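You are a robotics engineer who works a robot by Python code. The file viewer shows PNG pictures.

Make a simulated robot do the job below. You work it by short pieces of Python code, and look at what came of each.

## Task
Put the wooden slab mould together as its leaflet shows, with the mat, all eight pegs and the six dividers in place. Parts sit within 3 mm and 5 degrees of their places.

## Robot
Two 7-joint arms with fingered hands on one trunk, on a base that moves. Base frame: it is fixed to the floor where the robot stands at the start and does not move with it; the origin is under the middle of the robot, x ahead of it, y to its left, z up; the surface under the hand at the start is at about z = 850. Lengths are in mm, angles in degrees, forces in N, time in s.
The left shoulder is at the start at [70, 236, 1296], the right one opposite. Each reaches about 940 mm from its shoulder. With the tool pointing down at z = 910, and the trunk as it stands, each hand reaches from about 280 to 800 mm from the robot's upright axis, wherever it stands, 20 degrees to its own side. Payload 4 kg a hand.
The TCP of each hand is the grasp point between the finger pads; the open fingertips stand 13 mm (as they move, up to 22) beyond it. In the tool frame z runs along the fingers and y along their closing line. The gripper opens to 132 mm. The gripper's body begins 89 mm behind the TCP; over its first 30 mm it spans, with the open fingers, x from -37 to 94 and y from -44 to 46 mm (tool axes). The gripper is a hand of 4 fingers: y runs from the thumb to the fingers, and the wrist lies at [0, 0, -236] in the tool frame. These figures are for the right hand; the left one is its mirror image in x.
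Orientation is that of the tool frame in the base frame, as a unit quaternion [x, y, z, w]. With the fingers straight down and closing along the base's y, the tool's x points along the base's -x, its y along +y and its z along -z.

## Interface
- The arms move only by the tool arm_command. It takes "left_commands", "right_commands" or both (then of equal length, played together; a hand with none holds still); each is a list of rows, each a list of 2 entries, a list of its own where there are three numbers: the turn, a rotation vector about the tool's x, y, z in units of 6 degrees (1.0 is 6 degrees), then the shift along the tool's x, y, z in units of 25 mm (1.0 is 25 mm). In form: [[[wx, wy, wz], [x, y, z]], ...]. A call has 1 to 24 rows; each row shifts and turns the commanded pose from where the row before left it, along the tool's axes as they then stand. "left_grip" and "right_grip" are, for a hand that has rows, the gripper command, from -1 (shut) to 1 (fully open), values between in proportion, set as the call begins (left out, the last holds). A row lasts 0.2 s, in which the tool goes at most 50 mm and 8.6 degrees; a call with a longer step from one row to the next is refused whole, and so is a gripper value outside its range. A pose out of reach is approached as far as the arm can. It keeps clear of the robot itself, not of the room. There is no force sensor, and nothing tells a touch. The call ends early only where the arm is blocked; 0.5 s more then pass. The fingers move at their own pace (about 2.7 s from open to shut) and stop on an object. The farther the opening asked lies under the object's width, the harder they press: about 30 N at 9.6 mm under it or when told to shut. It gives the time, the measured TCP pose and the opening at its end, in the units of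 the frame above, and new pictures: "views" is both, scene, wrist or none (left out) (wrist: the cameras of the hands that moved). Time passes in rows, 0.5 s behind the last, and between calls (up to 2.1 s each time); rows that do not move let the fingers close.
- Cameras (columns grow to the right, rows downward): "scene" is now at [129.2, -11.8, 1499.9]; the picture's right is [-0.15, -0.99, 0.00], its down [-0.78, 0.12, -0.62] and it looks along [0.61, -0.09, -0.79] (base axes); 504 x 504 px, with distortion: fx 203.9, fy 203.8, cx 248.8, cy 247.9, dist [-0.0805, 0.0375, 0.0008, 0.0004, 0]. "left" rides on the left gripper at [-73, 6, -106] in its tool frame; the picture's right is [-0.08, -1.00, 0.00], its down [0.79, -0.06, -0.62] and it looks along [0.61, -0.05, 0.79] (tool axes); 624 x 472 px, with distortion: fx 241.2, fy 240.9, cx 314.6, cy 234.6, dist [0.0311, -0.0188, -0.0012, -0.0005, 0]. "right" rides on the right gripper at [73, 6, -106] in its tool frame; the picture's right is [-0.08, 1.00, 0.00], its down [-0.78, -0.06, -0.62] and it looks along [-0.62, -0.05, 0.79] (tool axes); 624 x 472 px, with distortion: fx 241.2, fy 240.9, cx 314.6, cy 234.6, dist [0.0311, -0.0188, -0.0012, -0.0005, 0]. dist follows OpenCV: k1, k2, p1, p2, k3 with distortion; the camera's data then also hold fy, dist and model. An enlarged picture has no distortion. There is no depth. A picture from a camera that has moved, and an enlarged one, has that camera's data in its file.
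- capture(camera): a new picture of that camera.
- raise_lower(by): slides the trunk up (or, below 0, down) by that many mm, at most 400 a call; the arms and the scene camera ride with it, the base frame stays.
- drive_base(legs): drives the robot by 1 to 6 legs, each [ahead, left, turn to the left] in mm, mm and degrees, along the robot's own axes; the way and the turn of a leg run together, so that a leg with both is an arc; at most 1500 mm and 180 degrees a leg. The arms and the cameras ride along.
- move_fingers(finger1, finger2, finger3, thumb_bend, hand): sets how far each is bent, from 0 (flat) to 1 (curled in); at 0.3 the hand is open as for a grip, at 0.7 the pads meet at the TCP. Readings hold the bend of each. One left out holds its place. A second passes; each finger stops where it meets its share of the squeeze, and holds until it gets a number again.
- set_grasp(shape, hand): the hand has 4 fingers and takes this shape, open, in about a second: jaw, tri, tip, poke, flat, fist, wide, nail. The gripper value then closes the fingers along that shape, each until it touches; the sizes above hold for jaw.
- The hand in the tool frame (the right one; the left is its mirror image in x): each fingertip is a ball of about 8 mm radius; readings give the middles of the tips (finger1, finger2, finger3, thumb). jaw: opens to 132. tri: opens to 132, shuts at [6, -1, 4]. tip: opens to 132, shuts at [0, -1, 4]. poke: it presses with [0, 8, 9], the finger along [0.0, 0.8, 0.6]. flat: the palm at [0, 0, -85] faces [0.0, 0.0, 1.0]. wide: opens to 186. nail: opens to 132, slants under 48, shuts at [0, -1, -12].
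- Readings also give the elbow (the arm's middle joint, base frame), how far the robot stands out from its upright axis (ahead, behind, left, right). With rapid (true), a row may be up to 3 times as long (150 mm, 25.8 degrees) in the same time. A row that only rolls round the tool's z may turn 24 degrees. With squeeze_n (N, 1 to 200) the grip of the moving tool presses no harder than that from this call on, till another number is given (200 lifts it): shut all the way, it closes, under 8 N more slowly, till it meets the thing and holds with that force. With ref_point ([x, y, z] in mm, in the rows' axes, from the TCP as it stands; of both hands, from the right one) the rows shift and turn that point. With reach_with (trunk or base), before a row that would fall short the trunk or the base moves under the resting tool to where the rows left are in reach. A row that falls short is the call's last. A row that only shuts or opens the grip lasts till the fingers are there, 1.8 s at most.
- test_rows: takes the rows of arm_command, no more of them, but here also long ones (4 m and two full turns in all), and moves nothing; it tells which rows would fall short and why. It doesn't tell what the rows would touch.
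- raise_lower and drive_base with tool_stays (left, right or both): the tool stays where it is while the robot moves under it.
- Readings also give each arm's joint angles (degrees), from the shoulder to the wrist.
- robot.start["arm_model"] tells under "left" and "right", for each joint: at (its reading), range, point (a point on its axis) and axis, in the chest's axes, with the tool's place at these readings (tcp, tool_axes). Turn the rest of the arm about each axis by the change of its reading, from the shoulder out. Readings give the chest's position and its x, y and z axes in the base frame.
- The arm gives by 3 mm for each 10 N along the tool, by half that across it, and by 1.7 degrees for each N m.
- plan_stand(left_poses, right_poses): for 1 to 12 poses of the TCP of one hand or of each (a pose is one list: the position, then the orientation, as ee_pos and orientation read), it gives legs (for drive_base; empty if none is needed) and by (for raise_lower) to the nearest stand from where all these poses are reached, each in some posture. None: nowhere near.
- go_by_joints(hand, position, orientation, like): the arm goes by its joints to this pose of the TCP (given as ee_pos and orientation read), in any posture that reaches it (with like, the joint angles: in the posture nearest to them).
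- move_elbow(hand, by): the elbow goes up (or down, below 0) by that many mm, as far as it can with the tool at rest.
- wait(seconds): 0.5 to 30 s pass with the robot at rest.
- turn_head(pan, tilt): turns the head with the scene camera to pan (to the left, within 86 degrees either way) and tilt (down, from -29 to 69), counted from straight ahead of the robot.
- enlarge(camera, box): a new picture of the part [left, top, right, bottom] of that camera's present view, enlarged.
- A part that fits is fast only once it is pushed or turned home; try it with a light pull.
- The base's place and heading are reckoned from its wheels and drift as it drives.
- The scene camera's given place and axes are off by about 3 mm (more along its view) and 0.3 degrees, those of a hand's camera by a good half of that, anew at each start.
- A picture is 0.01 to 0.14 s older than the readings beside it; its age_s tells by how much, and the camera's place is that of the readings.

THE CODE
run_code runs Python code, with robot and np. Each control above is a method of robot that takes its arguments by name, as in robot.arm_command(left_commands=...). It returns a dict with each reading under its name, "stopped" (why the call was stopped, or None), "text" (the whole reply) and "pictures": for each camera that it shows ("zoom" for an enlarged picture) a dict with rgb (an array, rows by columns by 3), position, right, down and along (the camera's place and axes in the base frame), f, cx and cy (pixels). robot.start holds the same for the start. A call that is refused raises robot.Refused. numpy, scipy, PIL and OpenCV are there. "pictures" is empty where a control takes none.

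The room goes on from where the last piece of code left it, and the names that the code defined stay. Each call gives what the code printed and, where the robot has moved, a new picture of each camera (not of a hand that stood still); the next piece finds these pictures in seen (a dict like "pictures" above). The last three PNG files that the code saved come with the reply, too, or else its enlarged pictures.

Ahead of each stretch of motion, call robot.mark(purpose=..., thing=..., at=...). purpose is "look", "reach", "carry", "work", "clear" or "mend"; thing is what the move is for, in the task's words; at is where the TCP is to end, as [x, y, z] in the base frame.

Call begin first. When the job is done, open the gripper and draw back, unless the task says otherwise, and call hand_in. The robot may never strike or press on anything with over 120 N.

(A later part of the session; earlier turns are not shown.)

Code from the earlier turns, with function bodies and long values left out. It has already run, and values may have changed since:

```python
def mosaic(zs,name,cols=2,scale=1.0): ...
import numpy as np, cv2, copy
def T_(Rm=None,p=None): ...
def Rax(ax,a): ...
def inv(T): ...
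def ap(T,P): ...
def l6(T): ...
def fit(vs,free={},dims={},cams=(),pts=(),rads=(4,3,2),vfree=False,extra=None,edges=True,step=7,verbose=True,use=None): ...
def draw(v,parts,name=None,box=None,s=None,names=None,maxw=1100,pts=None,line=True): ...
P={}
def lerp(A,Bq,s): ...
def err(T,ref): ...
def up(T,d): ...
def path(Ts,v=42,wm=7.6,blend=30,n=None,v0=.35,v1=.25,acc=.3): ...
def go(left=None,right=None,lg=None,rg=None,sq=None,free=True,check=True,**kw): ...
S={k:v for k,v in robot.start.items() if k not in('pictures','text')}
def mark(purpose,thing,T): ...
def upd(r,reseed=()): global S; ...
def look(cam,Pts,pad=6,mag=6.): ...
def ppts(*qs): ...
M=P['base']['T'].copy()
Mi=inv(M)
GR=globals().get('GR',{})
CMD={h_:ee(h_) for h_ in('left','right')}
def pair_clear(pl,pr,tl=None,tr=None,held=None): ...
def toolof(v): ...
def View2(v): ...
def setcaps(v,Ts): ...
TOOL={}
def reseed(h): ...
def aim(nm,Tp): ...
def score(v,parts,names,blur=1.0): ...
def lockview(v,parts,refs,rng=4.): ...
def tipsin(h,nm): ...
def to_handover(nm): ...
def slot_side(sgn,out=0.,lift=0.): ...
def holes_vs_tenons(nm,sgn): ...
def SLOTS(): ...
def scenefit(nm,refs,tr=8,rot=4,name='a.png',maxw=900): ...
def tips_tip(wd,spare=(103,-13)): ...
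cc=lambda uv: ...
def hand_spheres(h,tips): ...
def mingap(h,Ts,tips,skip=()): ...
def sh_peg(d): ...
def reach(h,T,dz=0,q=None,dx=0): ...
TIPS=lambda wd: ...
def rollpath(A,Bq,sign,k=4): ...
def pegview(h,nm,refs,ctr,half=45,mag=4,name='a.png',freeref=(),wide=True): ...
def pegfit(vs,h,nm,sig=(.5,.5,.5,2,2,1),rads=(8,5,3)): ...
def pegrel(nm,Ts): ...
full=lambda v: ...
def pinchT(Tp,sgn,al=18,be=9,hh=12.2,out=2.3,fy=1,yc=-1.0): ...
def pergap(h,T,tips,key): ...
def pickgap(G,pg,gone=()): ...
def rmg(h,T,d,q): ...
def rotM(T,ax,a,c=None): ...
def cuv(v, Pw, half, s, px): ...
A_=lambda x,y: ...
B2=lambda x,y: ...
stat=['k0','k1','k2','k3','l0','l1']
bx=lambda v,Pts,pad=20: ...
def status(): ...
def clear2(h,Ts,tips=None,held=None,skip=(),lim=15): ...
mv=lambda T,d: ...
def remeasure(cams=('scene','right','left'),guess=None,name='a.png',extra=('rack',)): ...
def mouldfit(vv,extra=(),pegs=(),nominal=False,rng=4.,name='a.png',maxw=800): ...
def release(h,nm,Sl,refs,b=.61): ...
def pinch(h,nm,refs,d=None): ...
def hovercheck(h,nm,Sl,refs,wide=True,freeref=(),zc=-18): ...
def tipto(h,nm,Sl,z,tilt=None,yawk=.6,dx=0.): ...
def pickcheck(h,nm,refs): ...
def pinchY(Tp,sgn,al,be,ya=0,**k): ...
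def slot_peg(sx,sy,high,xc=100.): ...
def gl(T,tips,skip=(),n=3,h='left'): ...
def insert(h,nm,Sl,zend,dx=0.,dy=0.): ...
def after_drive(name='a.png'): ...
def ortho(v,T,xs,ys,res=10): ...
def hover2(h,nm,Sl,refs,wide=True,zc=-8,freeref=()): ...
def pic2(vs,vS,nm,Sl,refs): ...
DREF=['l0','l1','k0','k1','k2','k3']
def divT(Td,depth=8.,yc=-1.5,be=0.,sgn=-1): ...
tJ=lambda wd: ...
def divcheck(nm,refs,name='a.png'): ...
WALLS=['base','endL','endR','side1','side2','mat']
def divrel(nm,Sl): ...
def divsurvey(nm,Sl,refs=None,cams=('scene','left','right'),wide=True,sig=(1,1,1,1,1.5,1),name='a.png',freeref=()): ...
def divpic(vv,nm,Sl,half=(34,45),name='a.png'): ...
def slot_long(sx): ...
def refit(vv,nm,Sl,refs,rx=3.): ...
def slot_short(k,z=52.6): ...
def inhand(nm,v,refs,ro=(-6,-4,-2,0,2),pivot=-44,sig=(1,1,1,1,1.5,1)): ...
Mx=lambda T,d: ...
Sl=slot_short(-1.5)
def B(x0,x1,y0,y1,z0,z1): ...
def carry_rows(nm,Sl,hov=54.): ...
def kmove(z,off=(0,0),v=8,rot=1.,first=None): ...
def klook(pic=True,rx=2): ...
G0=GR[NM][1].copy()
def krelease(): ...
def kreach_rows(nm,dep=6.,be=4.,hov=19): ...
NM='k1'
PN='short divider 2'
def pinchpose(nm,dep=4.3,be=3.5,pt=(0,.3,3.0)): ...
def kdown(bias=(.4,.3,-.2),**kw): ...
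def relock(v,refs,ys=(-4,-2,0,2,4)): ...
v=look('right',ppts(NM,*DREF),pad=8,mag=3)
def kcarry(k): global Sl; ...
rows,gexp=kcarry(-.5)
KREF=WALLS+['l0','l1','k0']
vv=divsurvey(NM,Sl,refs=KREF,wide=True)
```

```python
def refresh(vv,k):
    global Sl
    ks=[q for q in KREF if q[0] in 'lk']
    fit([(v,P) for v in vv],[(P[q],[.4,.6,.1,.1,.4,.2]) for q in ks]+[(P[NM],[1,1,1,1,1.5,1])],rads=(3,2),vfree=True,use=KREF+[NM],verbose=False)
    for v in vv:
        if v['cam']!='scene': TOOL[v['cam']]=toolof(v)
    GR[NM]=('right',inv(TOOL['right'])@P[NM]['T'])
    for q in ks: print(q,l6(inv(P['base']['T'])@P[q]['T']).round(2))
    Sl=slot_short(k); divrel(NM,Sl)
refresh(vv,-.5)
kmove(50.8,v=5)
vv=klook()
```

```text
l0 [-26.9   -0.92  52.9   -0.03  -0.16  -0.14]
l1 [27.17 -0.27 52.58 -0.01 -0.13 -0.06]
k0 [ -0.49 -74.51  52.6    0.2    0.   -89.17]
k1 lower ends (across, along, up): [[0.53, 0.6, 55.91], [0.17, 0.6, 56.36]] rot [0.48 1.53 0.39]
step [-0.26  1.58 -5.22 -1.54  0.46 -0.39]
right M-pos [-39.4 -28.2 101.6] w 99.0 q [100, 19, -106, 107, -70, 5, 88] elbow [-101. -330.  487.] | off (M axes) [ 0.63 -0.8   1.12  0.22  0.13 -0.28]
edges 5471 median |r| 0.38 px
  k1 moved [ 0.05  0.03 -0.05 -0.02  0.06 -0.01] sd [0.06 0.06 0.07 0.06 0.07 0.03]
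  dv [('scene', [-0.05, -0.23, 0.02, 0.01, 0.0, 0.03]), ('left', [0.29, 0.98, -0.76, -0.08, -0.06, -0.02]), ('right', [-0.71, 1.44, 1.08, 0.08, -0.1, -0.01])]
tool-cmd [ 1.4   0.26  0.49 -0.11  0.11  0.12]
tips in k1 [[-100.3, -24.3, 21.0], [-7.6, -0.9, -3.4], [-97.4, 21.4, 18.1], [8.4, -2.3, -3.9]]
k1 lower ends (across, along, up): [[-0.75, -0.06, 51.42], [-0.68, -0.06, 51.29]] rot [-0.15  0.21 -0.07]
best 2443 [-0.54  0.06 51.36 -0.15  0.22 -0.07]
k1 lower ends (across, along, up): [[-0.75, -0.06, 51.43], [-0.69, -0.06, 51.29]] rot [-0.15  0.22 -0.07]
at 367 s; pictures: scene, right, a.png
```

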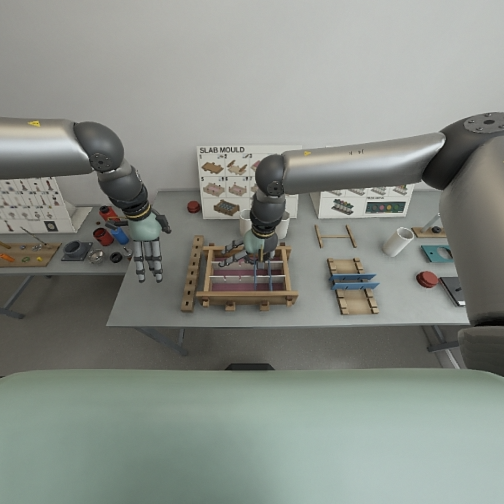

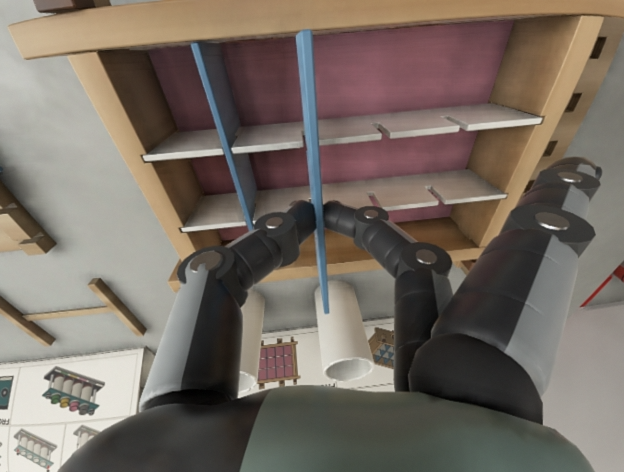

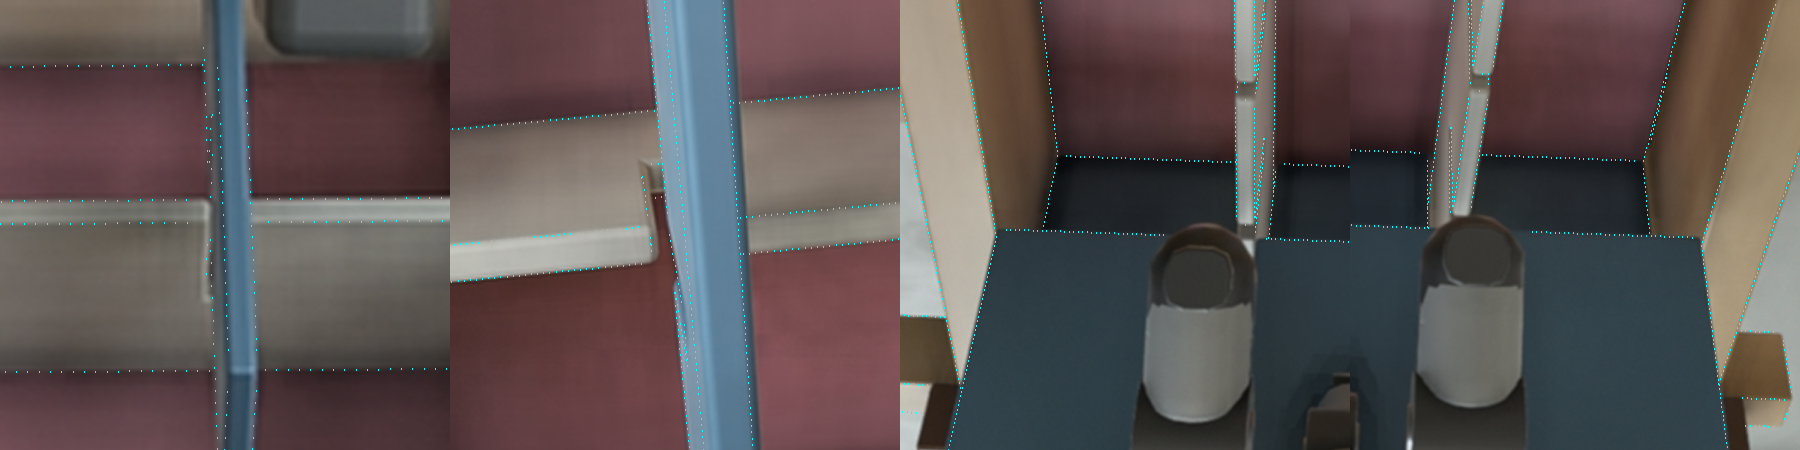

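```python
kmove(27.8,v=8)
vv=klook()
refresh(vv,-.5)
```

```text
step [ -0.04  -0.56 -23.55  -0.22  -0.15   0.07]
right M-pos [-39.2 -28.   76.3] w 99.0 q [97, 18, -108, 106, -68, 2, 87] elbow [-100. -326.  475.] | off (M axes) [ 0.33  0.71 -1.75  0.33  0.16 -0.07]
edges 5289 median |r| 0.40 px
  k1 moved [-0.04  0.    0.22  0.18  0.03 -0.03] sd [0.06 0.07 0.07 0.06 0.07 0.03]
  dv [('scene', [-0.01, -0.25, -0.19, 0.01, 0.01, 0.03]), ('left', [0.4, 0.97, -0.72, -0.07, -0.07, -0.03]), ('right', [-2.8, 1.41, -0.99, 0.18, 0.04, 0.1])]
tool-cmd [ 0.43 -0.53  1.54 -0.12  0.16  0.14]
tips in k1 [[-100.3, -24.3, 20.8], [-7.5, -0.9, -3.6], [-97.4, 21.4, 17.8], [8.5, -2.3, -4.1]]
k1 lower ends (across, along, up): [[-0.29, -0.65, 27.34], [-0.22, -0.65, 27.31]] rot [-0.03  0.34 -0.08]
best 2359 [ 0.06 -0.59 27.31 -0.03  0.36 -0.09]
k1 lower ends (across, along, up): [[-0.29, -0.62, 27.33], [-0.2, -0.62, 27.3]] rot [-0.03  0.36 -0.09]
l0 [-26.95  -0.82  53.01  -0.08  -0.22  -0.16]
l1 [27.18 -0.01 52.59 -0.01 -0.14 -0.06]
k0 [ -0.67 -74.6   52.62   0.23   0.05 -89.2 ]
k1 lower ends (across, along, up): [[-0.2, -0.62, 27.37], [-0.02, -0.62, 27.34]] rot [-0.03  0.32 -0.19]
at 368 s; pictures: scene, right, a.png
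```

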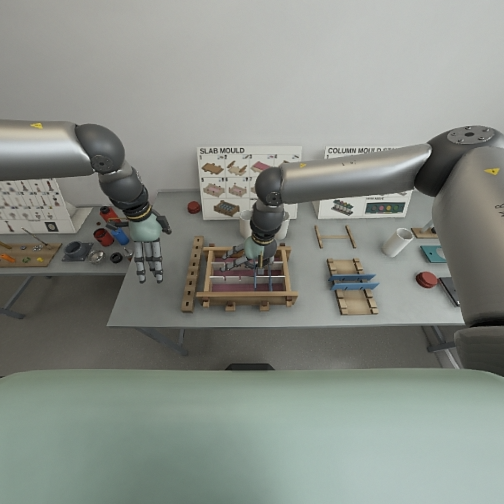

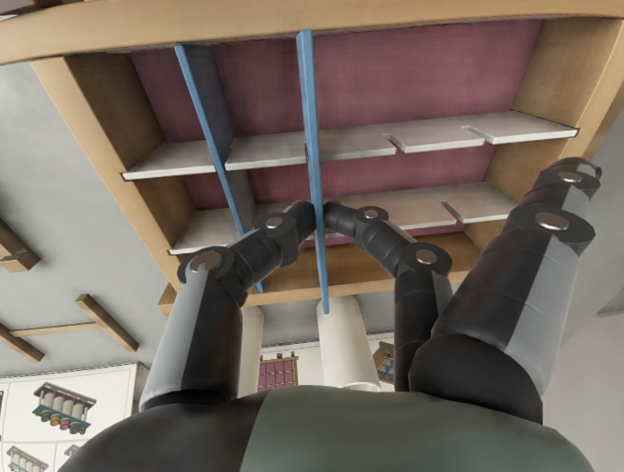

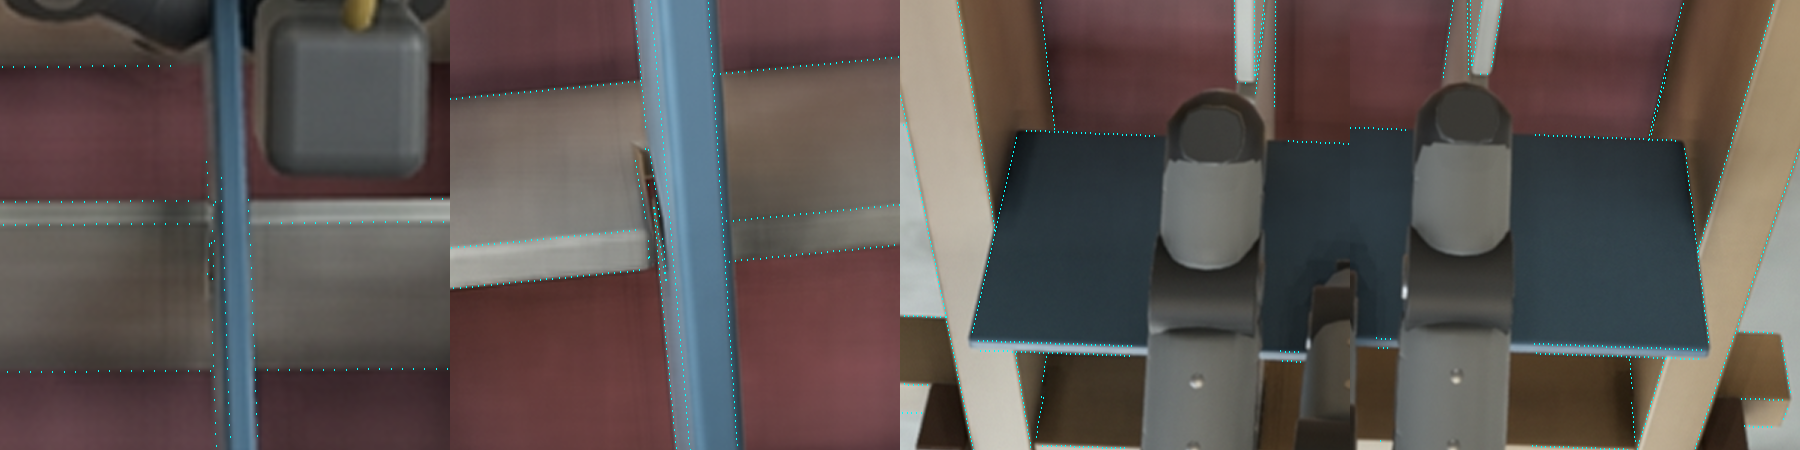

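```python
def kseat():
    g0=GR[NM][1].copy()
    kmove(20.5,v=6)
    vv=klook(pic=False)
    d=l6(inv(Sl)@P[NM]['T']); slip=l6(inv(g0)@GR[NM][1]); print('slip',slip.round(2))
    if d[2]<22.3 and abs(slip[2])<1.2 and abs(d[3])<.8:
        g=gl(aim(NM,Sl),S['right_fingertips'],skip=(NM,),h='right',n=4); print(g)
        if g[0][1]>6: kmove(0.3,v=8); vv=klook()
    return vv
vv=kseat()
```

```text
step [ 0.61  0.14 -6.84 -0.32 -0.03  0.19]
right M-pos [-39.2 -27.5  69.2] w 99.0 q [97, 17, -108, 105, -68, 2, 86] elbow [ -97. -322.  468.] | off (M axes) [-0.6   0.37 -0.26 -0.38  0.19 -0.07]
edges 5250 median |r| 0.37 px
  k1 moved [ 0.03 -0.03 -0.04  0.12  0.07  0.14] sd [0.05 0.05 0.07 0.06 0.07 0.03]
  dv [('scene', [-0.05, -0.23, -0.17, 0.01, 0.01, 0.03]), ('left', [0.47, 0.99, -0.76, -0.06, -0.08, -0.03]), ('right', [-1.4, 1.52, 0.86, 0.07, -0.06, -0.04])]
tool-cmd [ 0.81 -1.41  1.69  0.02  0.05  0.03]
tips in k1 [[-100.4, -24.0, 20.8], [-7.6, -0.9, -3.6], [-97.4, 21.7, 17.7], [8.4, -2.3, -4.0]]
k1 lower ends (across, along, up): [[0.7, -0.16, 20.26], [0.75, -0.16, 20.29]] rot [ 0.03 -0.15 -0.05]
best 2370 [ 0.62 -0.21 20.27  0.03 -0.13 -0.05]
k1 lower ends (across, along, up): [[0.71, -0.18, 20.26], [0.76, -0.18, 20.28]] rot [ 0.03 -0.13 -0.05]
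slip [ 0.04 -0.04 -0.05  0.13  0.09  0.13]
[('l1', 10.3), ('l0', 12.3), ('k0', 16.4), ('mat', 37.0)]
step [  0.21   0.62 -19.97   0.13   0.03   0.05]
right M-pos [-39.4 -27.4  49.9] w 99.0 q [95, 17, -110, 104, -67, 0, 85] elbow [ -94. -320.  455.] | off (M axes) [-0.42 -0.56  0.67 -0.12 -0.15 -0.06]
edges 5003 median |r| 0.37 px
  k1 moved [-0.1  -0.38  0.29  0.07  0.01 -0.06] sd [0.05 0.05 0.07 0.06 0.07 0.04]
  dv [('scene', [-0.09, -0.35, -0.16, 0.01, 0.0, 0.02]), ('left', [0.59, 1.07, -0.69, -0.05, -0.1, -0.02]), ('right', [-0.47, 1.91, 0.86, 0.15, -0.1, 0.01])]
tool-cmd [ 1.03 -1.    0.62 -0.01  0.22  0.01]
tips in k1 [[-100.3, -23.7, 20.4], [-7.5, -0.5, -3.9], [-97.4, 22.0, 17.3], [8.5, -1.9, -4.3]]
k1 lower ends (across, along, up): [[0.08, -0.55, 0.18], [0.21, -0.55, 0.21]] rot [ 0.03 -0.13 -0.14]
best 2294 [ 0.04 -0.59  0.19  0.04 -0.13 -0.14]
k1 lower ends (across, along, up): [[0.09, -0.56, 0.17], [0.22, -0.56, 0.21]] rot [ 0.04 -0.13 -0.14]
at 371 s; pictures: scene, right, a.png
```

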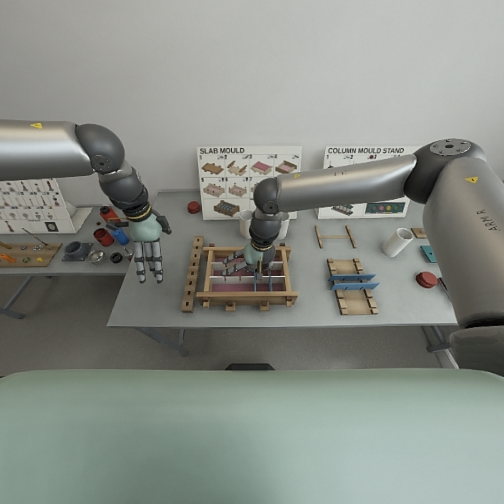

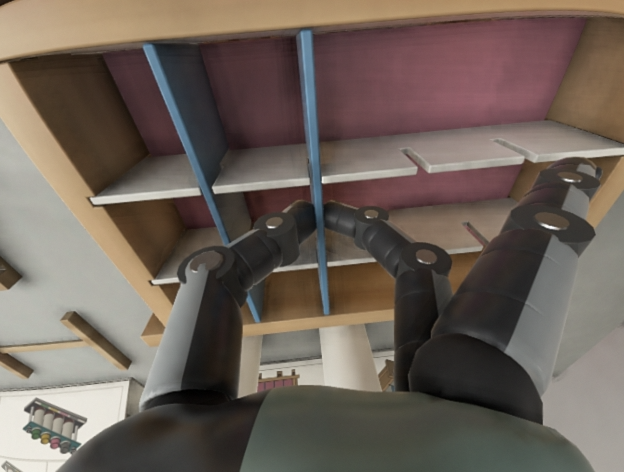

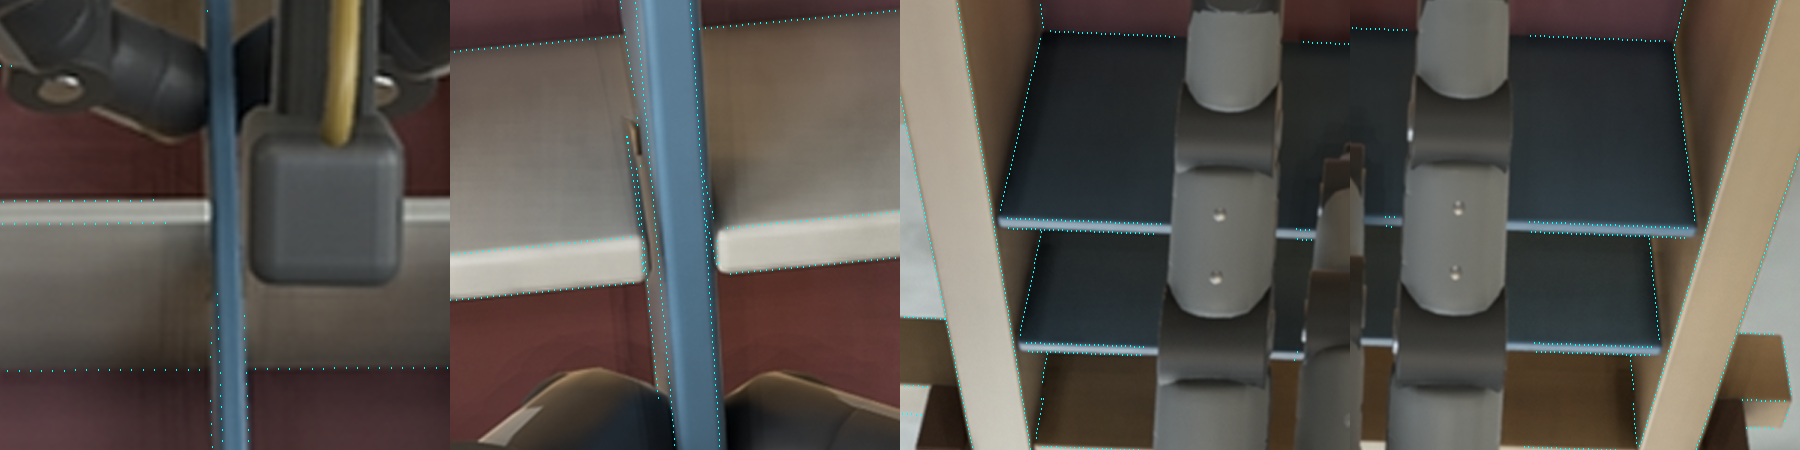

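```python
krelease(); reseed('right')
for nm in ('k2','k3'):
    for be in (-2,0,2,3.5,7):
        for y in (.3,1.5):
            Gk=pinchpose(nm,4.3,be,pt=(0,y,3.)); print(nm,be,y,gl(Gk,S['right_fingertips'],skip=(nm,),h='right',n=1),ap(inv(P[nm]['T'])@Gk,S['right_fingertips'])[[1,3]].round(1).tolist())
```

```text
[0.0, 0.65, 0.03, 0.68] [[22.6, 105.4, -14.4], [0.5, 16.1, 4.9], [-23.1, 102.3, -11.5], [0.0, -11.8, 3.8]]
k2 -2 0.3 [('k3', 5.8)] [[-15.7, -0.5, -6.8], [12.1, 0.0, -4.7]]
k2 -2 1.5 [('k3', 4.9)] [[-14.5, -0.5, -6.7], [13.3, 0.0, -4.6]]
k2 0 0.3 [('k3', 5.1)] [[-15.8, -0.5, -6.2], [12.1, -0.0, -5.1]]
k2 0 1.5 [('k3', 4.1)] [[-14.6, -0.5, -6.2], [13.3, -0.0, -5.1]]
k2 2 0.3 [('k3', 4.3)] [[-15.9, -0.5, -5.6], [12.1, -0.0, -5.5]]
k2 2 1.5 [('k3', 3.3)] [[-14.7, -0.5, -5.7], [13.3, -0.0, -5.6]]
k2 3.5 0.3 [('k3', 3.7)] [[-15.9, -0.5, -5.2], [12.0, -0.0, -5.8]]
k2 3.5 1.5 [('k3', 2.7)] [[-14.7, -0.5, -5.3], [13.2, -0.0, -5.9]]
k2 7 0.3 [('k3', 2.5)] [[-15.9, -0.5, -4.3], [11.9, -0.0, -6.6]]
k2 7 1.5 [('k3', 1.4)] [[-14.7, -0.5, -4.4], [13.1, -0.0, -6.7]]
k3 -2 0.3 [('k2', -4.2)] [[-15.7, -0.5, -6.8], [12.1, -0.0, -4.7]]
k3 -2 1.5 [('k2', -3.2)] [[-14.5, -0.5, -6.7], [13.3, 0.0, -4.6]]
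k3 0 0.3 [('k2', -3.2)] [[-15.8, -0.5, -6.2], [12.1, -0.0, -5.1]]
k3 0 1.5 [('k2', -2.4)] [[-14.6, -0.5, -6.2], [13.3, -0.0, -5.1]]
k3 2 0.3 [('k2', -2.2)] [[-15.9, -0.5, -5.6], [12.1, 0.0, -5.5]]
k3 2 1.5 [('k2', -1.5)] [[-14.7, -0.5, -5.7], [13.3, 0.0, -5.6]]
k3 3.5 0.3 [('k2', -1.5)] [[-15.9, -0.5, -5.2], [12.0, -0.0, -5.8]]
k3 3.5 1.5 [('k2', -0.8)] [[-14.7, -0.5, -5.3], [13.2, -0.0, -5.9]]
k3 7 0.3 [('k2', 0.3)] [[-15.9, -0.5, -4.3], [11.9, -0.0, -6.6]]
k3 7 1.5 [('k2', 0.9)] [[-14.7, -0.5, -4.4], [13.1, -0.0, -6.7]]
at 372 s; pictures: scene, right
```

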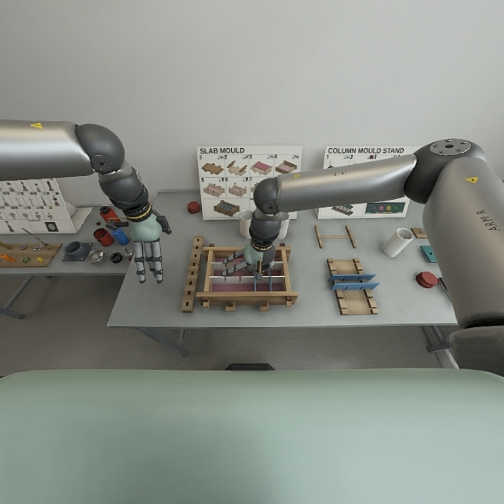

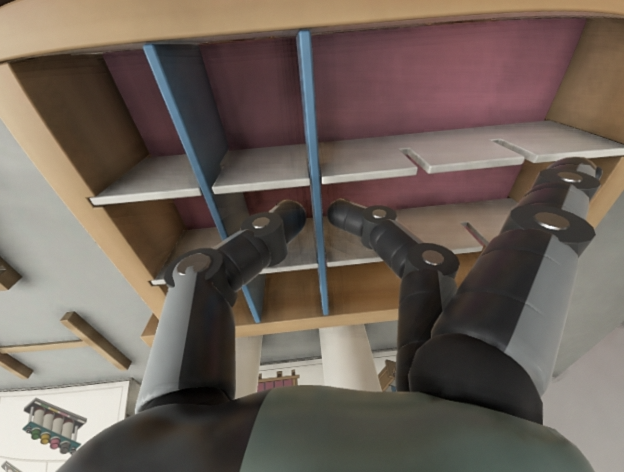

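```python
NM='k2'; PN='short divider 3'
def kreach_rows(nm,hov=19,bias=(1.2,-2.6,0),**kw):
    Gk=pinchpose(nm,**kw); Hk=Mx(up(Gk,hov),bias); Cc=CMD['right']; zC=(Mi@Cc)[2,3]; zH=(Mi@Hk)[2,3]
    return Gk,path([Cc,up(Cc,105-zC),up(Hk,100-zH),Hk],v=42,wm=7.6,blend=28)
KW=dict(dep=4.5,be=1.5,pt=(0,.8,3.))
G,rows=kreach_rows(NM,**KW)
clear2('right',rows,lim=30)
mark('reach',PN,G)
go(right=rows)
def kcheck(refs):
    v=look('right',ppts(*refs),pad=12,mag=3); View2(v); setcaps(v,{}); lockview(v,P,refs); setcaps(v,{}); relock(v,refs)
    fit([(v,P)],[(P[NM],[.5,.3,.1,.05,.7,.2])],rads=(4,3,2),vfree=True,use=refs,verbose=False); TOOL['right']=toolof(v)
    print('tool-cmd',err(TOOL['right'],CMD['right']).round(2),l6(Mi@P[NM]['T']).round(2)); tipsin('right',NM)
    draw(v,P,'a.png',maxw=600,names=refs); return v
v=kcheck(DREF)
```

```text
right 17 rows: k1 2.8 | k1 9.7 | k1 29.3 | - | - | - | - | - | - | - | - | - | - | - | - | k2 17.8 | k2 9.7
right M-pos [ -78.3 -372.3   42.9] w 107.3 q [107, 65, -127, 115, -68, -2, -43] elbow [-271. -548.  470.] | off (M axes) [ 0.1   0.46 -1.56  0.3  -0.45  0.37]
tool-cmd [ 0.45  0.37  0.78  0.04 -0.19  0.01] [ -80.46 -369.92   27.      0.03   -0.35   -0.02]
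tips in k2 [[-102.3, -25.5, 32.6], [-13.5, -2.6, 12.1], [-99.6, 20.3, 30.0], [15.9, -1.1, 12.9]]
a.png box 127 18 scale 0.725
at 376 s; pictures: scene, right, a.png
```

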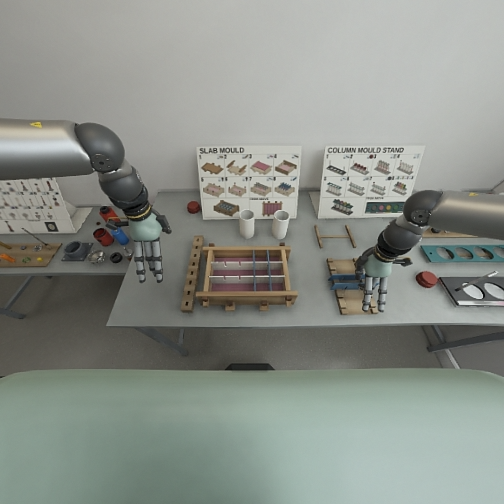

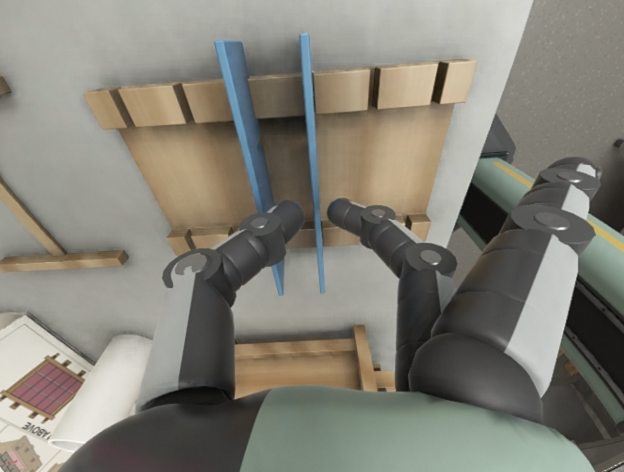

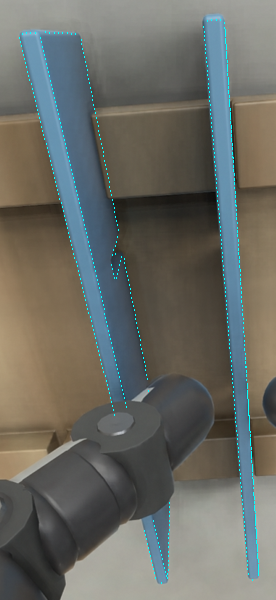

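```python
def kdown(bias=(0,.3,0),**kw):
    reseed('right'); Gk=Mx(pinchpose(NM,**kw),bias)
    rows=path([CMD['right'],up(Gk,10),Gk],v=10,blend=6)
    clear2('right',rows,skip=(NM,)); mark('reach',PN,Gk); go(right=rows)
    return kcheck(DREF)
v=kdown(**KW)
```

```text
right 5 rows: k3 10.9 | k3 9.0 | k3 6.2 | k3 4.2 | k3 3.0
right M-pos [ -78.6 -368.4   23.5] w 107.3 q [101, 64, -124, 114, -67, -4, -43] elbow [-262. -546.  454.] | off (M axes) [ 0.98  1.17 -1.94 -0.25  0.19 -0.05]
tool-cmd [-0.4   0.3  -2.79  0.03 -0.05  0.  ] [ -81.02 -369.65   27.      0.03   -0.24   -0.  ]
tips in k2 [[-103.0, -20.9, 11.0], [-14.2, 1.0, -10.7], [-99.9, 24.8, 7.9], [15.1, 2.2, -10.2]]
a.png box 68 27 scale 0.630
at 378 s; pictures: scene, right, a.png
```

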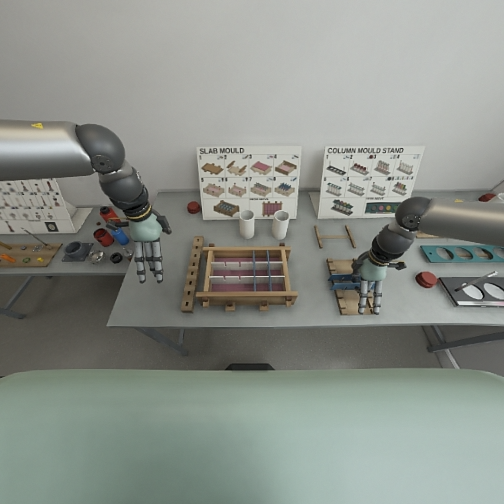

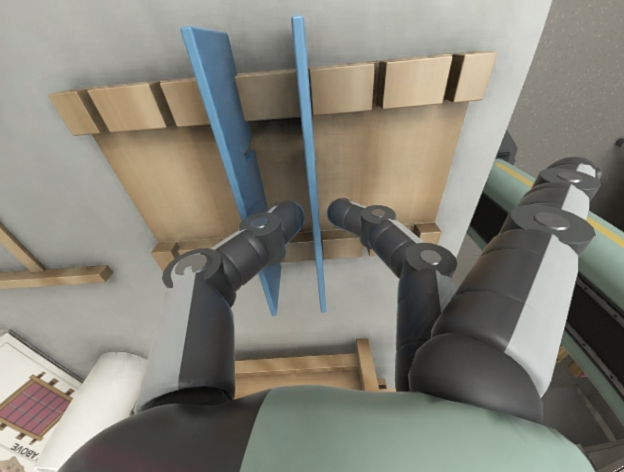

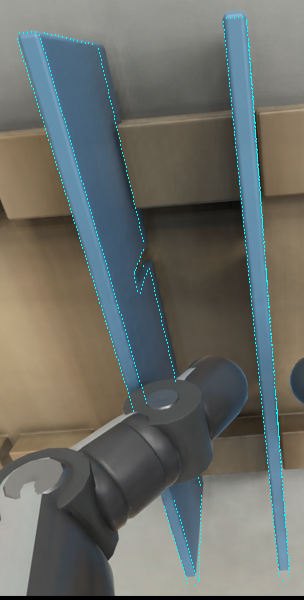

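```python
P['k2']['T']=Mx(P['k2']['T'],[.56,-.27,0])
v=look('right',ppts(*DREF),pad=25,mag=3); View2(v); setcaps(v,{})
T3=P['k3']['T'].copy(); T2=P['k2']['T'].copy(); res=[]
for r in (-2,0,1,2,3,4,5,6,8):
    P['k3']['T']=T3@T_(None,[0,0,-46])@T_(Rax('y',r))@T_(None,[0,0,46]); P['k2']['T']=T2.copy(); v['dv'][:]=0; v['dv'][:3]=M[:3,:3]@np.array([.4,.3,.9])
    fit([(v,P)],[(P['k3'],[1,.3,.1,.05,1.5,.4]),(P['k2'],[.2,.2,.1,.05,.3,.1])],rads=(5,3,2),vfree=True,use=DREF,verbose=False)
    res.append((score(v,P,DREF),P['k3']['T'].copy(),P['k2']['T'].copy(),v['dv'].copy())); print(r,round(res[-1][0]),l6(Mi@P['k3']['T']).round(2),l6(Mi@P['k2']['T']).round(2),err(toolof(v),CMD['right']).round(2))
b_=max(res,key=lambda r:r[0]); P['k3']['T'],P['k2']['T'],v['dv']=b_[1:]; TOOL['right']=toolof(v); tipsin('right',NM)
draw(v,P,'a.png',maxw=700,names=DREF)
```

```text
-2 1213 [ -48.96 -370.43   26.58    0.07   -6.61    0.06] [ -80.47 -369.89   27.01    0.04    0.03    0.08] [-0.45  1.74  0.67  0.01 -0.05 -0.25]
0 1080 [ -46.76 -370.3    26.78    0.08   -3.73    0.06] [ -80.48 -369.96   26.99    0.03    0.04    0.07] [-0.46  2.32  0.1   0.04 -0.02 -0.26]
1 1749 [ -45.91 -370.22   26.83    0.09   -2.94   -0.04] [ -80.49 -369.98   26.98    0.03    0.05    0.07] [-0.47  1.47  0.75 -0.05 -0.02 -0.25]
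2 1769 [ -45.88 -370.24   26.82    0.09   -2.99   -0.04] [ -80.46 -369.98   26.99    0.03    0.06    0.07] [-0.44  1.58  0.73 -0.07 -0.01 -0.25]
3 1304 [ -45.6  -370.37   26.83    0.09   -2.11    0.23] [ -80.44 -369.93   26.99    0.03    0.05    0.07] [-0.41  2.68 -0.02 -0.05 -0.   -0.27]
4 1106 [ -43.95 -370.29   26.85    0.08    0.31    0.57] [ -80.47 -369.97   26.99    0.03    0.05    0.04] [-0.43  3.2  -0.53  0.06 -0.02 -0.29]
5 1100 [ -41.82 -370.44   26.82    0.08    2.64    0.41] [ -80.53 -369.9    26.99    0.03    0.04    0.06] [-0.52  2.29  0.18  0.03 -0.04 -0.28]
6 1552 [ -42.39 -370.44   26.8     0.08    1.22   -0.09] [ -80.47 -369.89   27.      0.03    0.04    0.09] [-0.46  2.28  0.29 -0.02 -0.03 -0.25]
8 1021 [ -40.38 -370.55   26.67    0.09    4.2     0.42] [ -80.49 -369.85   27.01    0.04    0.01    0.07] [-0.48  2.3   0.36  0.01 -0.07 -0.27]
tips in k2 [[-103.8, -18.7, 14.2], [-14.8, 2.7, -7.2], [-100.4, 27.0, 10.9], [14.5, 3.7, -6.6]]
a.png box 60 14 scale 0.734
at 378 s; pictures: a.png
```

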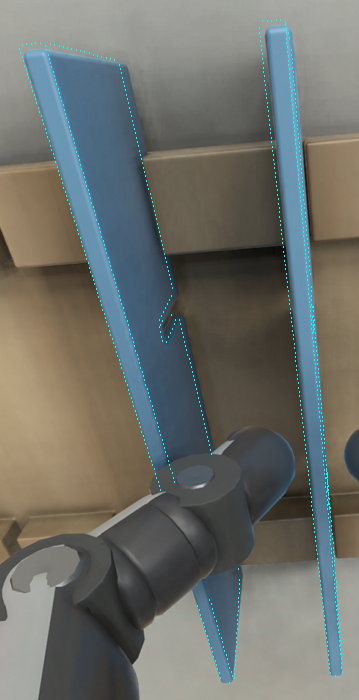

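```python
res=[]
for y in (-2.5,-1):
  for xt in (0,1.5,3,4.5):
    for ro in (-3,-1.5,0,1.5,3):
        P['k3']['T']=Mx(T3,[xt,0,0])@T_(Rax('y',4.17+ro)); P['k2']['T']=T2.copy(); v['dv'][:]=0; v['dv'][:3]=M[:3,:3]@np.array([-.4,y+.5,.9])
        fit([(v,P)],[(P['k3'],[1,.3,.1,.05,1.5,.4]),(P['k2'],[.2,.2,.1,.05,.3,.1])],rads=(4,2),vfree=True,use=DREF,verbose=False,step=10)
        res.append((score(v,P,DREF),P['k3']['T'].copy(),P['k2']['T'].copy(),v['dv'].copy()))
res.sort(key=lambda r:-r[0])
for r in res[:5]: v['dv']=r[3].copy(); print(round(r[0]),l6(Mi@r[1]).round(2),l6(Mi@r[2]).round(2),err(toolof(v),CMD['right']).round(2))
P['k3']['T'],P['k2']['T'],v['dv']=res[0][1:]; TOOL['right']=toolof(v); tipsin('right',NM)
vK=look('scene',ppts(*DREF),pad=30,mag=6); View2(vK); setcaps(vK,{}); vK['dv']=vv[0]['dv'].copy()
mosaic([draw(v,P,maxw=500,names=DREF),draw(vK,P,maxw=900,names=DREF)],'a.png',cols=2)
```

```text
3669 [ -45.07 -370.22   26.73    0.09   -1.06    0.05] [ -80.51 -369.97   27.01    0.03   -0.23   -0.02] [ 0.    0.64  1.11 -0.13  0.02  0.05]
3614 [ -45.16 -370.18   26.75    0.09   -1.07    0.03] [ -80.5  -369.99   26.98    0.02   -0.19   -0.02] [0.01 0.9  0.99 0.01 0.07 0.04]
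3408 [ -45.48 -370.26   26.68    0.08    3.5     0.08] [ -80.49 -369.95   27.01    0.03   -0.24   -0.02] [ 0.03  0.57 -0.05 -0.07  0.03  0.06]
3383 [ -45.49 -370.27   26.69    0.09    2.68    0.11] [ -80.49 -369.95   27.01    0.03   -0.25   -0.02] [ 0.03  0.58 -0.01 -0.09  0.03  0.05]
3345 [ -45.47 -370.24   26.74    0.09   -1.8     0.02] [ -80.49 -369.97   27.01    0.03   -0.25   -0.02] [ 0.03  0.56 -0.14 -0.2   0.03  0.05]
tips in k2 [[-103.1, -20.3, 15.1], [-14.3, 1.6, -6.8], [-100.0, 25.4, 11.8], [15.0, 2.8, -6.3]]
at 378 s; pictures: a.png
```

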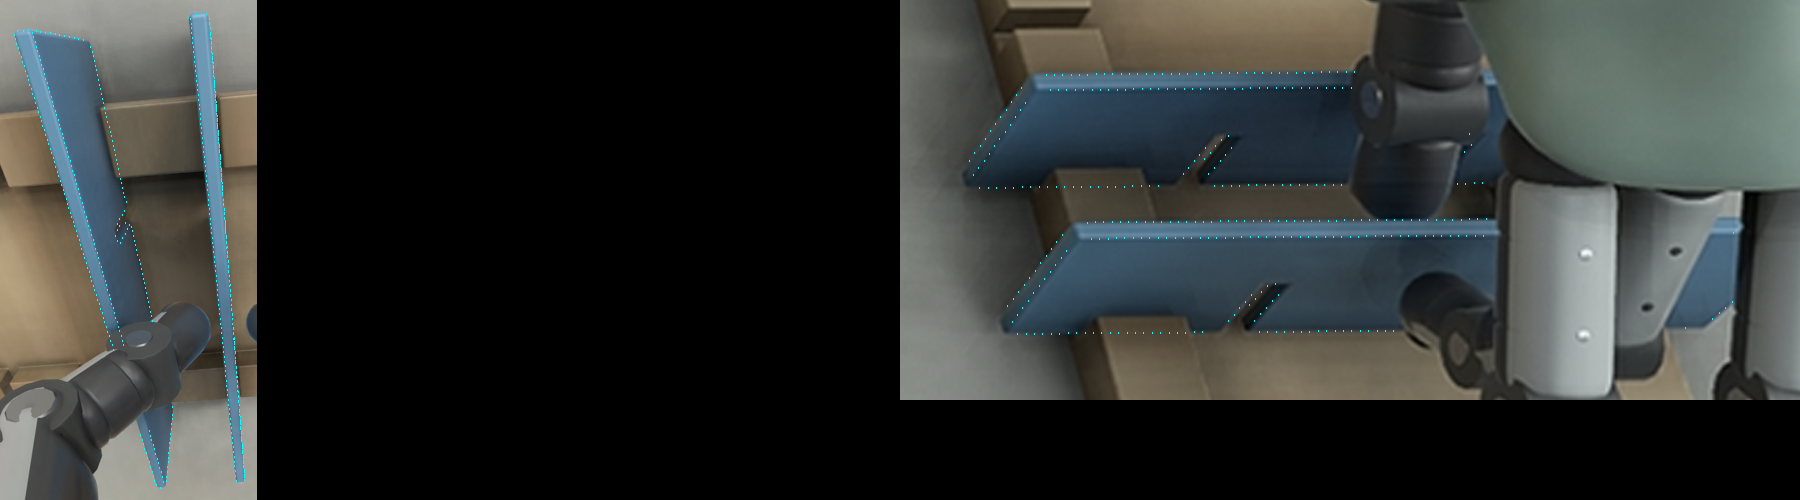

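```python
upd(robot.move_fingers(finger2=.75,thumb_bend=.72,hand='right'))
print(S['right_bend'],S['right_fingertips'])
dv0=v['dv'].copy(); DREF.remove(NM); stat.remove(NM)
v=look('right',ppts(NM,'k3'),pad=25,mag=3); View2(v); setcaps(v,{})
T3=P['k3']['T'].copy(); T2=P['k2']['T'].copy(); res=[]
for r3 in (-3,-1.5,0,1):
  for r2 in (-6,-4.5,-3,-1.5,0):
    piv=lambda T,r:T@T_(None,[0,0,-46])@T_(Rax('y',r))@T_(None,[0,0,46])
    P['k3']['T']=piv(T3,r3); P['k2']['T']=piv(T2,r2); v['dv']=dv0.copy()
    fit([(v,P)],[(P[q],[1,.2,.1,.05,1.5,.3]) for q in ('k2','k3')],rads=(4,2),vfree=True,use=['k2','k3'],verbose=False,step=10)
    res.append((score(v,P,['k2','k3']),P['k3']['T'].copy(),P['k2']['T'].copy(),v['dv'].copy()))
res.sort(key=lambda r:-r[0])
for r in res[:4]: v['dv']=r[3].copy(); print(round(r[0]),l6(Mi@r[1]).round(2),l6(Mi@r[2]).round(2),err(toolof(v),CMD['right']).round(2))
P['k3']['T'],P['k2']['T'],v['dv']=res[0][1:]; TOOL['right']=toolof(v); tipsin('right',NM); GR[NM]=('right',inv(TOOL['right'])@P[NM]['T'])
draw(v,P,'a.png',maxw=400,names=['k2','k3'])
rows,gexp=kcarry(.5); print(len(rows),l6(inv(gexp)@GR[NM][1]).round(2))
```

```text
[0.0, 0.69, 0.03, 0.7] [[22.6, 105.4, -14.4], [-0.2, 11.7, 2.8], [-23.1, 102.3, -11.5], [0.1, -6.3, 3.6]]
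2702 [ -44.28 -370.23   26.71    0.09   -0.12    0.07] [ -81.72 -369.96   27.01    0.04   -1.61   -0.02] [ 0.02  0.65  0.99 -0.18 -0.02  0.04]
2681 [ -44.67 -370.22   26.71    0.09   -0.19    0.06] [ -82.07 -369.97   27.      0.04   -1.61   -0.01] [-0.33  0.65  0.97 -0.16 -0.03  0.05]
2632 [ -45.07 -370.23   26.7     0.09   -0.2     0.03] [ -82.67 -369.96   26.97    0.04   -1.79    0.08] [-0.72  0.65  0.94 -0.14 -0.04  0.03]
2621 [ -44.68 -370.24   26.71    0.09   -0.14    0.05] [ -82.32 -369.96   26.99    0.04   -1.78    0.08] [-0.37  0.66  0.98 -0.17 -0.04  0.02]
tips in k2 [[-101.5, -20.3, 17.4], [-8.8, 2.3, -4.8], [-98.5, 25.4, 14.0], [9.2, 2.0, -6.5]]
a.png box 68 25 scale 0.424
right 19 rows: p-divrack -11.0 | p-divrack -9.1 | p-divrack 5.4 | - | - | - | - | - | - | - | - | - | - | - | - | - | p-side1 21.2 | p-side1 12.7 | p-side1 4.7
hand-hand [500, 500, 499, 494, 477, 447, 419, 392, 365, 326, 290, 255, 224, 196, 167, 138, 118, 116, 119]
arms None
19 [ 0.24 -0.08 -0.01  1.14  3.39 -0.07]
at 379 s; pictures: scene, right, a.png
```

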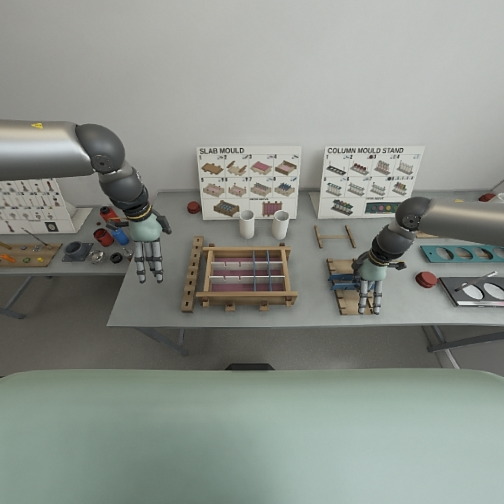

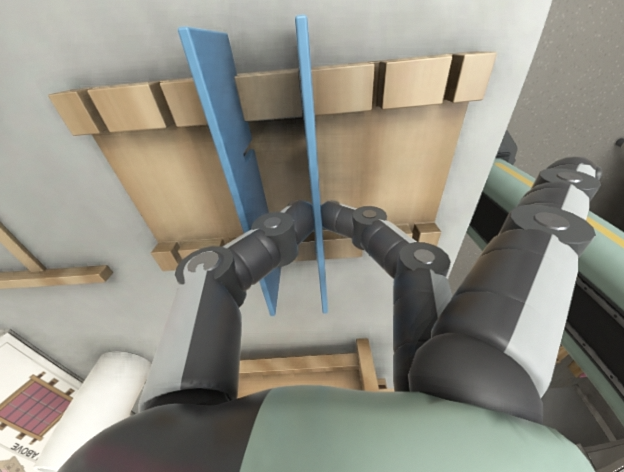

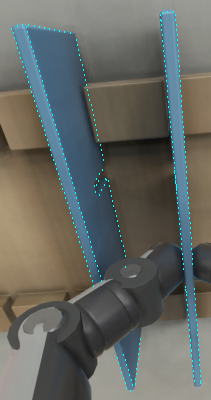

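```python
def kcarry(k,u=.4):
    global Sl
    reseed('right'); Sl=slot_short(k); g=GR[NM][1]
    piv=T_(None,[0,0,-4.]); a=g@piv; b=a.copy(); b[:3,:3]=G0[:3,:3]; gexp=lerp(a,b,u)@inv(piv)
    Hh=Mx(Sl@T_(None,[0,0,54.])@inv(gexp),[.5,1.2,-.8]); Cc=CMD['right']; zH=(Mi@Hh)[2,3]; zC=(Mi@Cc)[2,3]
    C1=Mx(Cc,[.8,0,5]); 
    rows=[C1]+list(path([C1,up(C1,zH+18-zC),up(Hh,23),Hh],v=36,wm=7.4,blend=28))
    clear2('right',rows,held=NM,lim=25); pair_clear([CMD['left']]*len(rows),rows)
    return rows,gexp
rows,gexp=kcarry(.5)
mark('carry',PN,rows[-1])
go(right=rows)
print(S['right_bend'],S['right_fingertips'])
GR[NM]=('right',gexp); KREF=WALLS+['l0','l1','k0','k1']
vv=divsurvey(NM,Sl,refs=KREF,wide=True)
refit(vv,NM,Sl,KREF,rx=3)
refresh(vv,.5)
mosaic([draw(v,P,maxw=630,names=[NM]+KREF) for v in vv],'a.png',cols=3)
```

```text
right 19 rows: p-divrack -11.0 | p-divrack -9.1 | p-divrack 5.4 | - | - | - | - | - | - | - | - | - | - | - | - | - | p-side1 22.0 | p-side1 12.8 | p-l0 4.6
hand-hand [500, 500, 499, 494, 477, 447, 418, 390, 363, 325, 288, 254, 223, 195, 166, 137, 118, 117, 119]
right M-pos [-33.   22.7 105.3] w 99.1 q [102, 9, -109, 100, -67, 9, 90] elbow [ -95. -273.  504.] | off (M axes) [ 0.86  0.46  2.17 -0.04  0.15  0.06]
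[0.0, 0.69, 0.03, 0.7] [[22.6, 105.4, -14.4], [-0.2, 11.7, 2.8], [-23.1, 102.3, -11.5], [-0.2, -5.4, 3.7]]
edges 5477 median |r| 0.43 px
  k2 moved [-0.03 -0.2   0.04  0.15 -0.35  0.  ] sd [0.06 0.05 0.07 0.06 0.15 0.04]
  dv [('scene', [0.01, -0.28, -0.12, 0.01, -0.0, 0.02]), ('left', [0.45, 0.51, 1.24, -0.02, -0.02, -0.05]), ('right', [-0.56, 0.66, 0.91, 0.15, -0.05, 0.03])]
tool-cmd [ 1.88 -1.62  0.49  0.04  0.04 -0.05]
tips in k2 [[-101.2, -19.9, 16.9], [-8.3, 2.6, -4.9], [-98.2, 25.8, 13.4], [8.7, 2.6, -6.5]]
k2 lower ends (across, along, up): [[-1.68, 3.35, 55.71], [-1.69, 3.35, 56.16]] rot [0.47 1.64 0.01]
-3.0 1607 [-0.59  2.94 56.11  0.4  -1.38  0.02]
-2.0 2995 [-0.39  2.94 55.86  0.49  1.32  0.05]
-1.0 3004 [-0.39  2.94 55.86  0.49  1.32  0.06]
0.0 2192 [-0.31  2.96 55.93  0.47  1.67  0.01]
1.0 2220 [-0.31  2.96 56.    0.49  1.9   0.03]
2.0 1892 [-0.21  2.95 56.19  0.57  2.54  0.21]
3.0 2706 [-0.41  2.97 56.24  0.44  3.88  0.09]
k2 lower ends (across, along, up): [[-1.48, 3.36, 55.64], [-1.52, 3.36, 56.1]] rot [0.49 1.32 0.06]
l0 [-26.99  -0.82  53.01  -0.04  -0.18  -0.11]
l1 [26.97 -0.24 52.63 -0.05 -0.19 -0.13]
k0 [ -0.54 -74.71  52.64   0.47   0.31 -89.35]
k1 [ -0.52 -25.08  52.77  -0.01  -0.12 -89.67]
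k2 lower ends (across, along, up): [[-1.45, 3.45, 55.57], [-1.65, 3.45, 56.06]] rot [0.52 1.36 0.22]
at 384 s; pictures: scene, right, a.png
```

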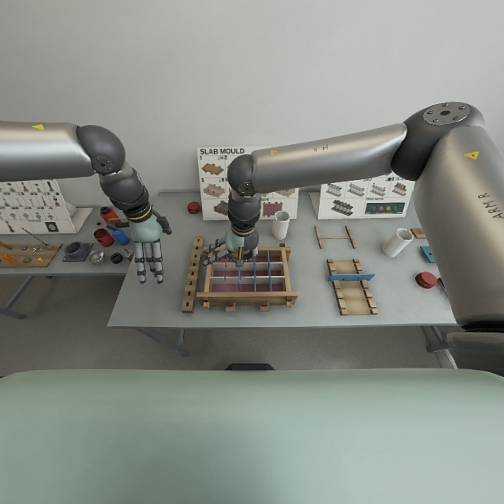

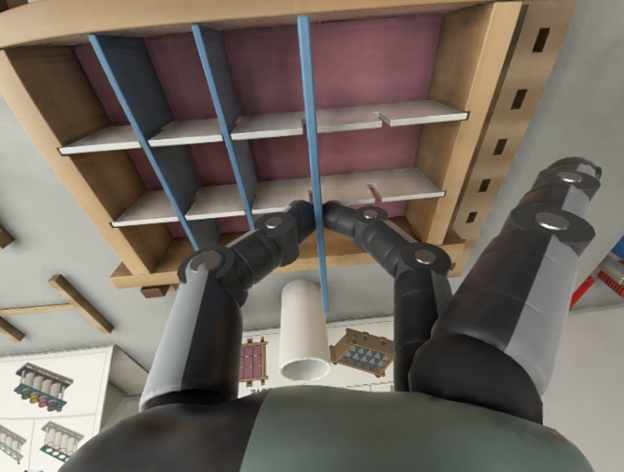

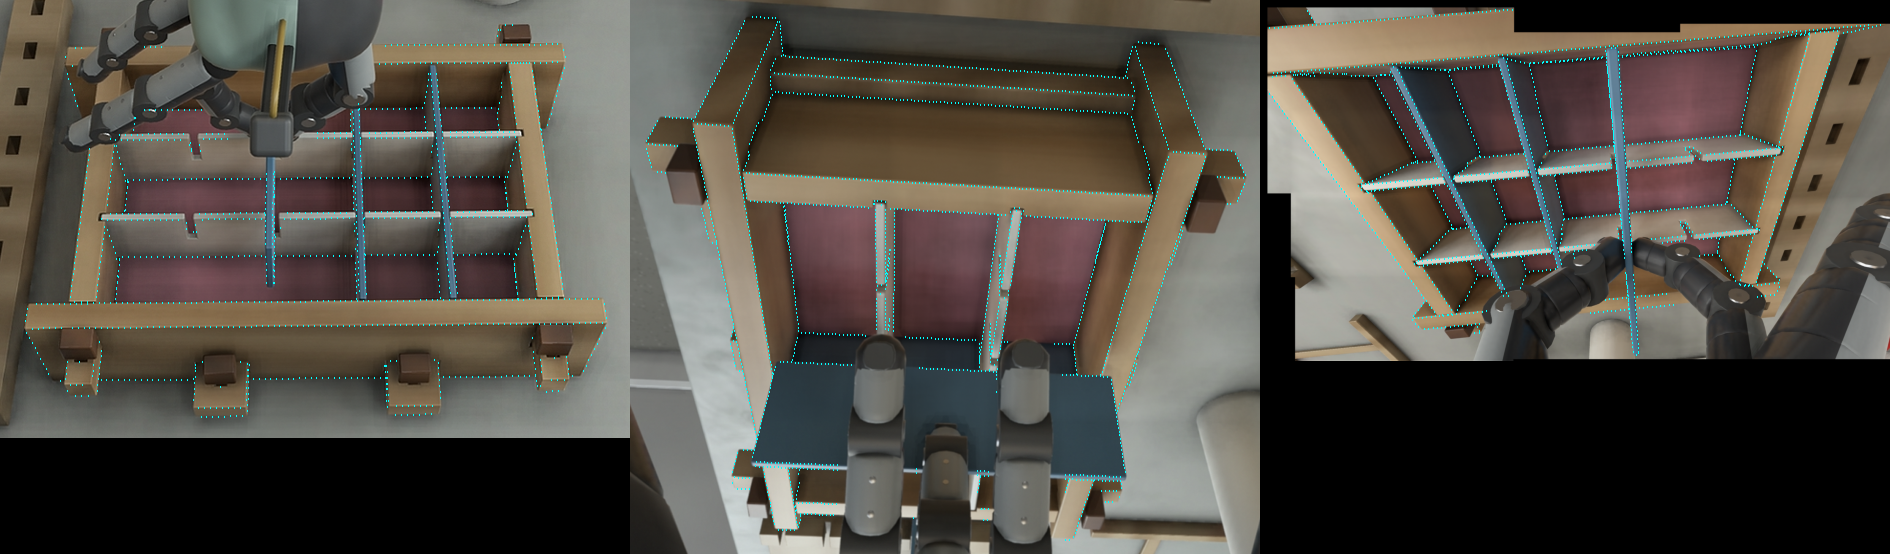

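```python
kmove(51.0,v=5)
vv=klook()
print(gl(aim(NM,Sl),S['right_fingertips'],skip=(NM,),h='right',n=4))
```

```text
step [-3.04 -0.5  -4.77 -1.37  0.51 -0.22]
right M-pos [-36.4  19.8  99.8] w 99.1 q [102, 8, -109, 99, -68, 9, 90] elbow [ -93. -264.  503.] | off (M axes) [-0.28 -2.36 -0.73 -0.05 -0.17 -0.1 ]
edges 5538 median |r| 0.40 px
  k2 moved [-0.06  0.08 -0.14 -0.02 -0.03 -0.07] sd [0.06 0.05 0.07 0.06 0.07 0.03]
  dv [('scene', [0.1, -0.31, -0.04, 0.01, -0.0, 0.03]), ('left', [0.26, 0.54, 1.31, -0.02, -0.0, -0.03]), ('right', [-0.48, 1.42, 0.72, 0.13, -0.06, 0.1])]
tool-cmd [ 0.65 -0.13  1.    0.1   0.24 -0.08]
tips in k2 [[-101.0, -19.9, 17.7], [-8.3, 2.6, -4.6], [-98.1, 25.7, 14.0], [8.7, 2.5, -6.4]]
k2 lower ends (across, along, up): [[0.7, -1.43, 50.68], [0.89, -1.43, 50.67]] rot [-0.02 -0.01 -0.2 ]
best 2969 [ 0.8  -1.43 50.68 -0.02  0.01 -0.21]
k2 lower ends (across, along, up): [[0.69, -1.45, 50.69], [0.89, -1.45, 50.67]] rot [-0.02  0.01 -0.21]
[('endR', 5.9), ('l1', 6.0), ('l0', 9.9), ('k1', 16.0)]
at 385 s; pictures: scene, right, a.png
```

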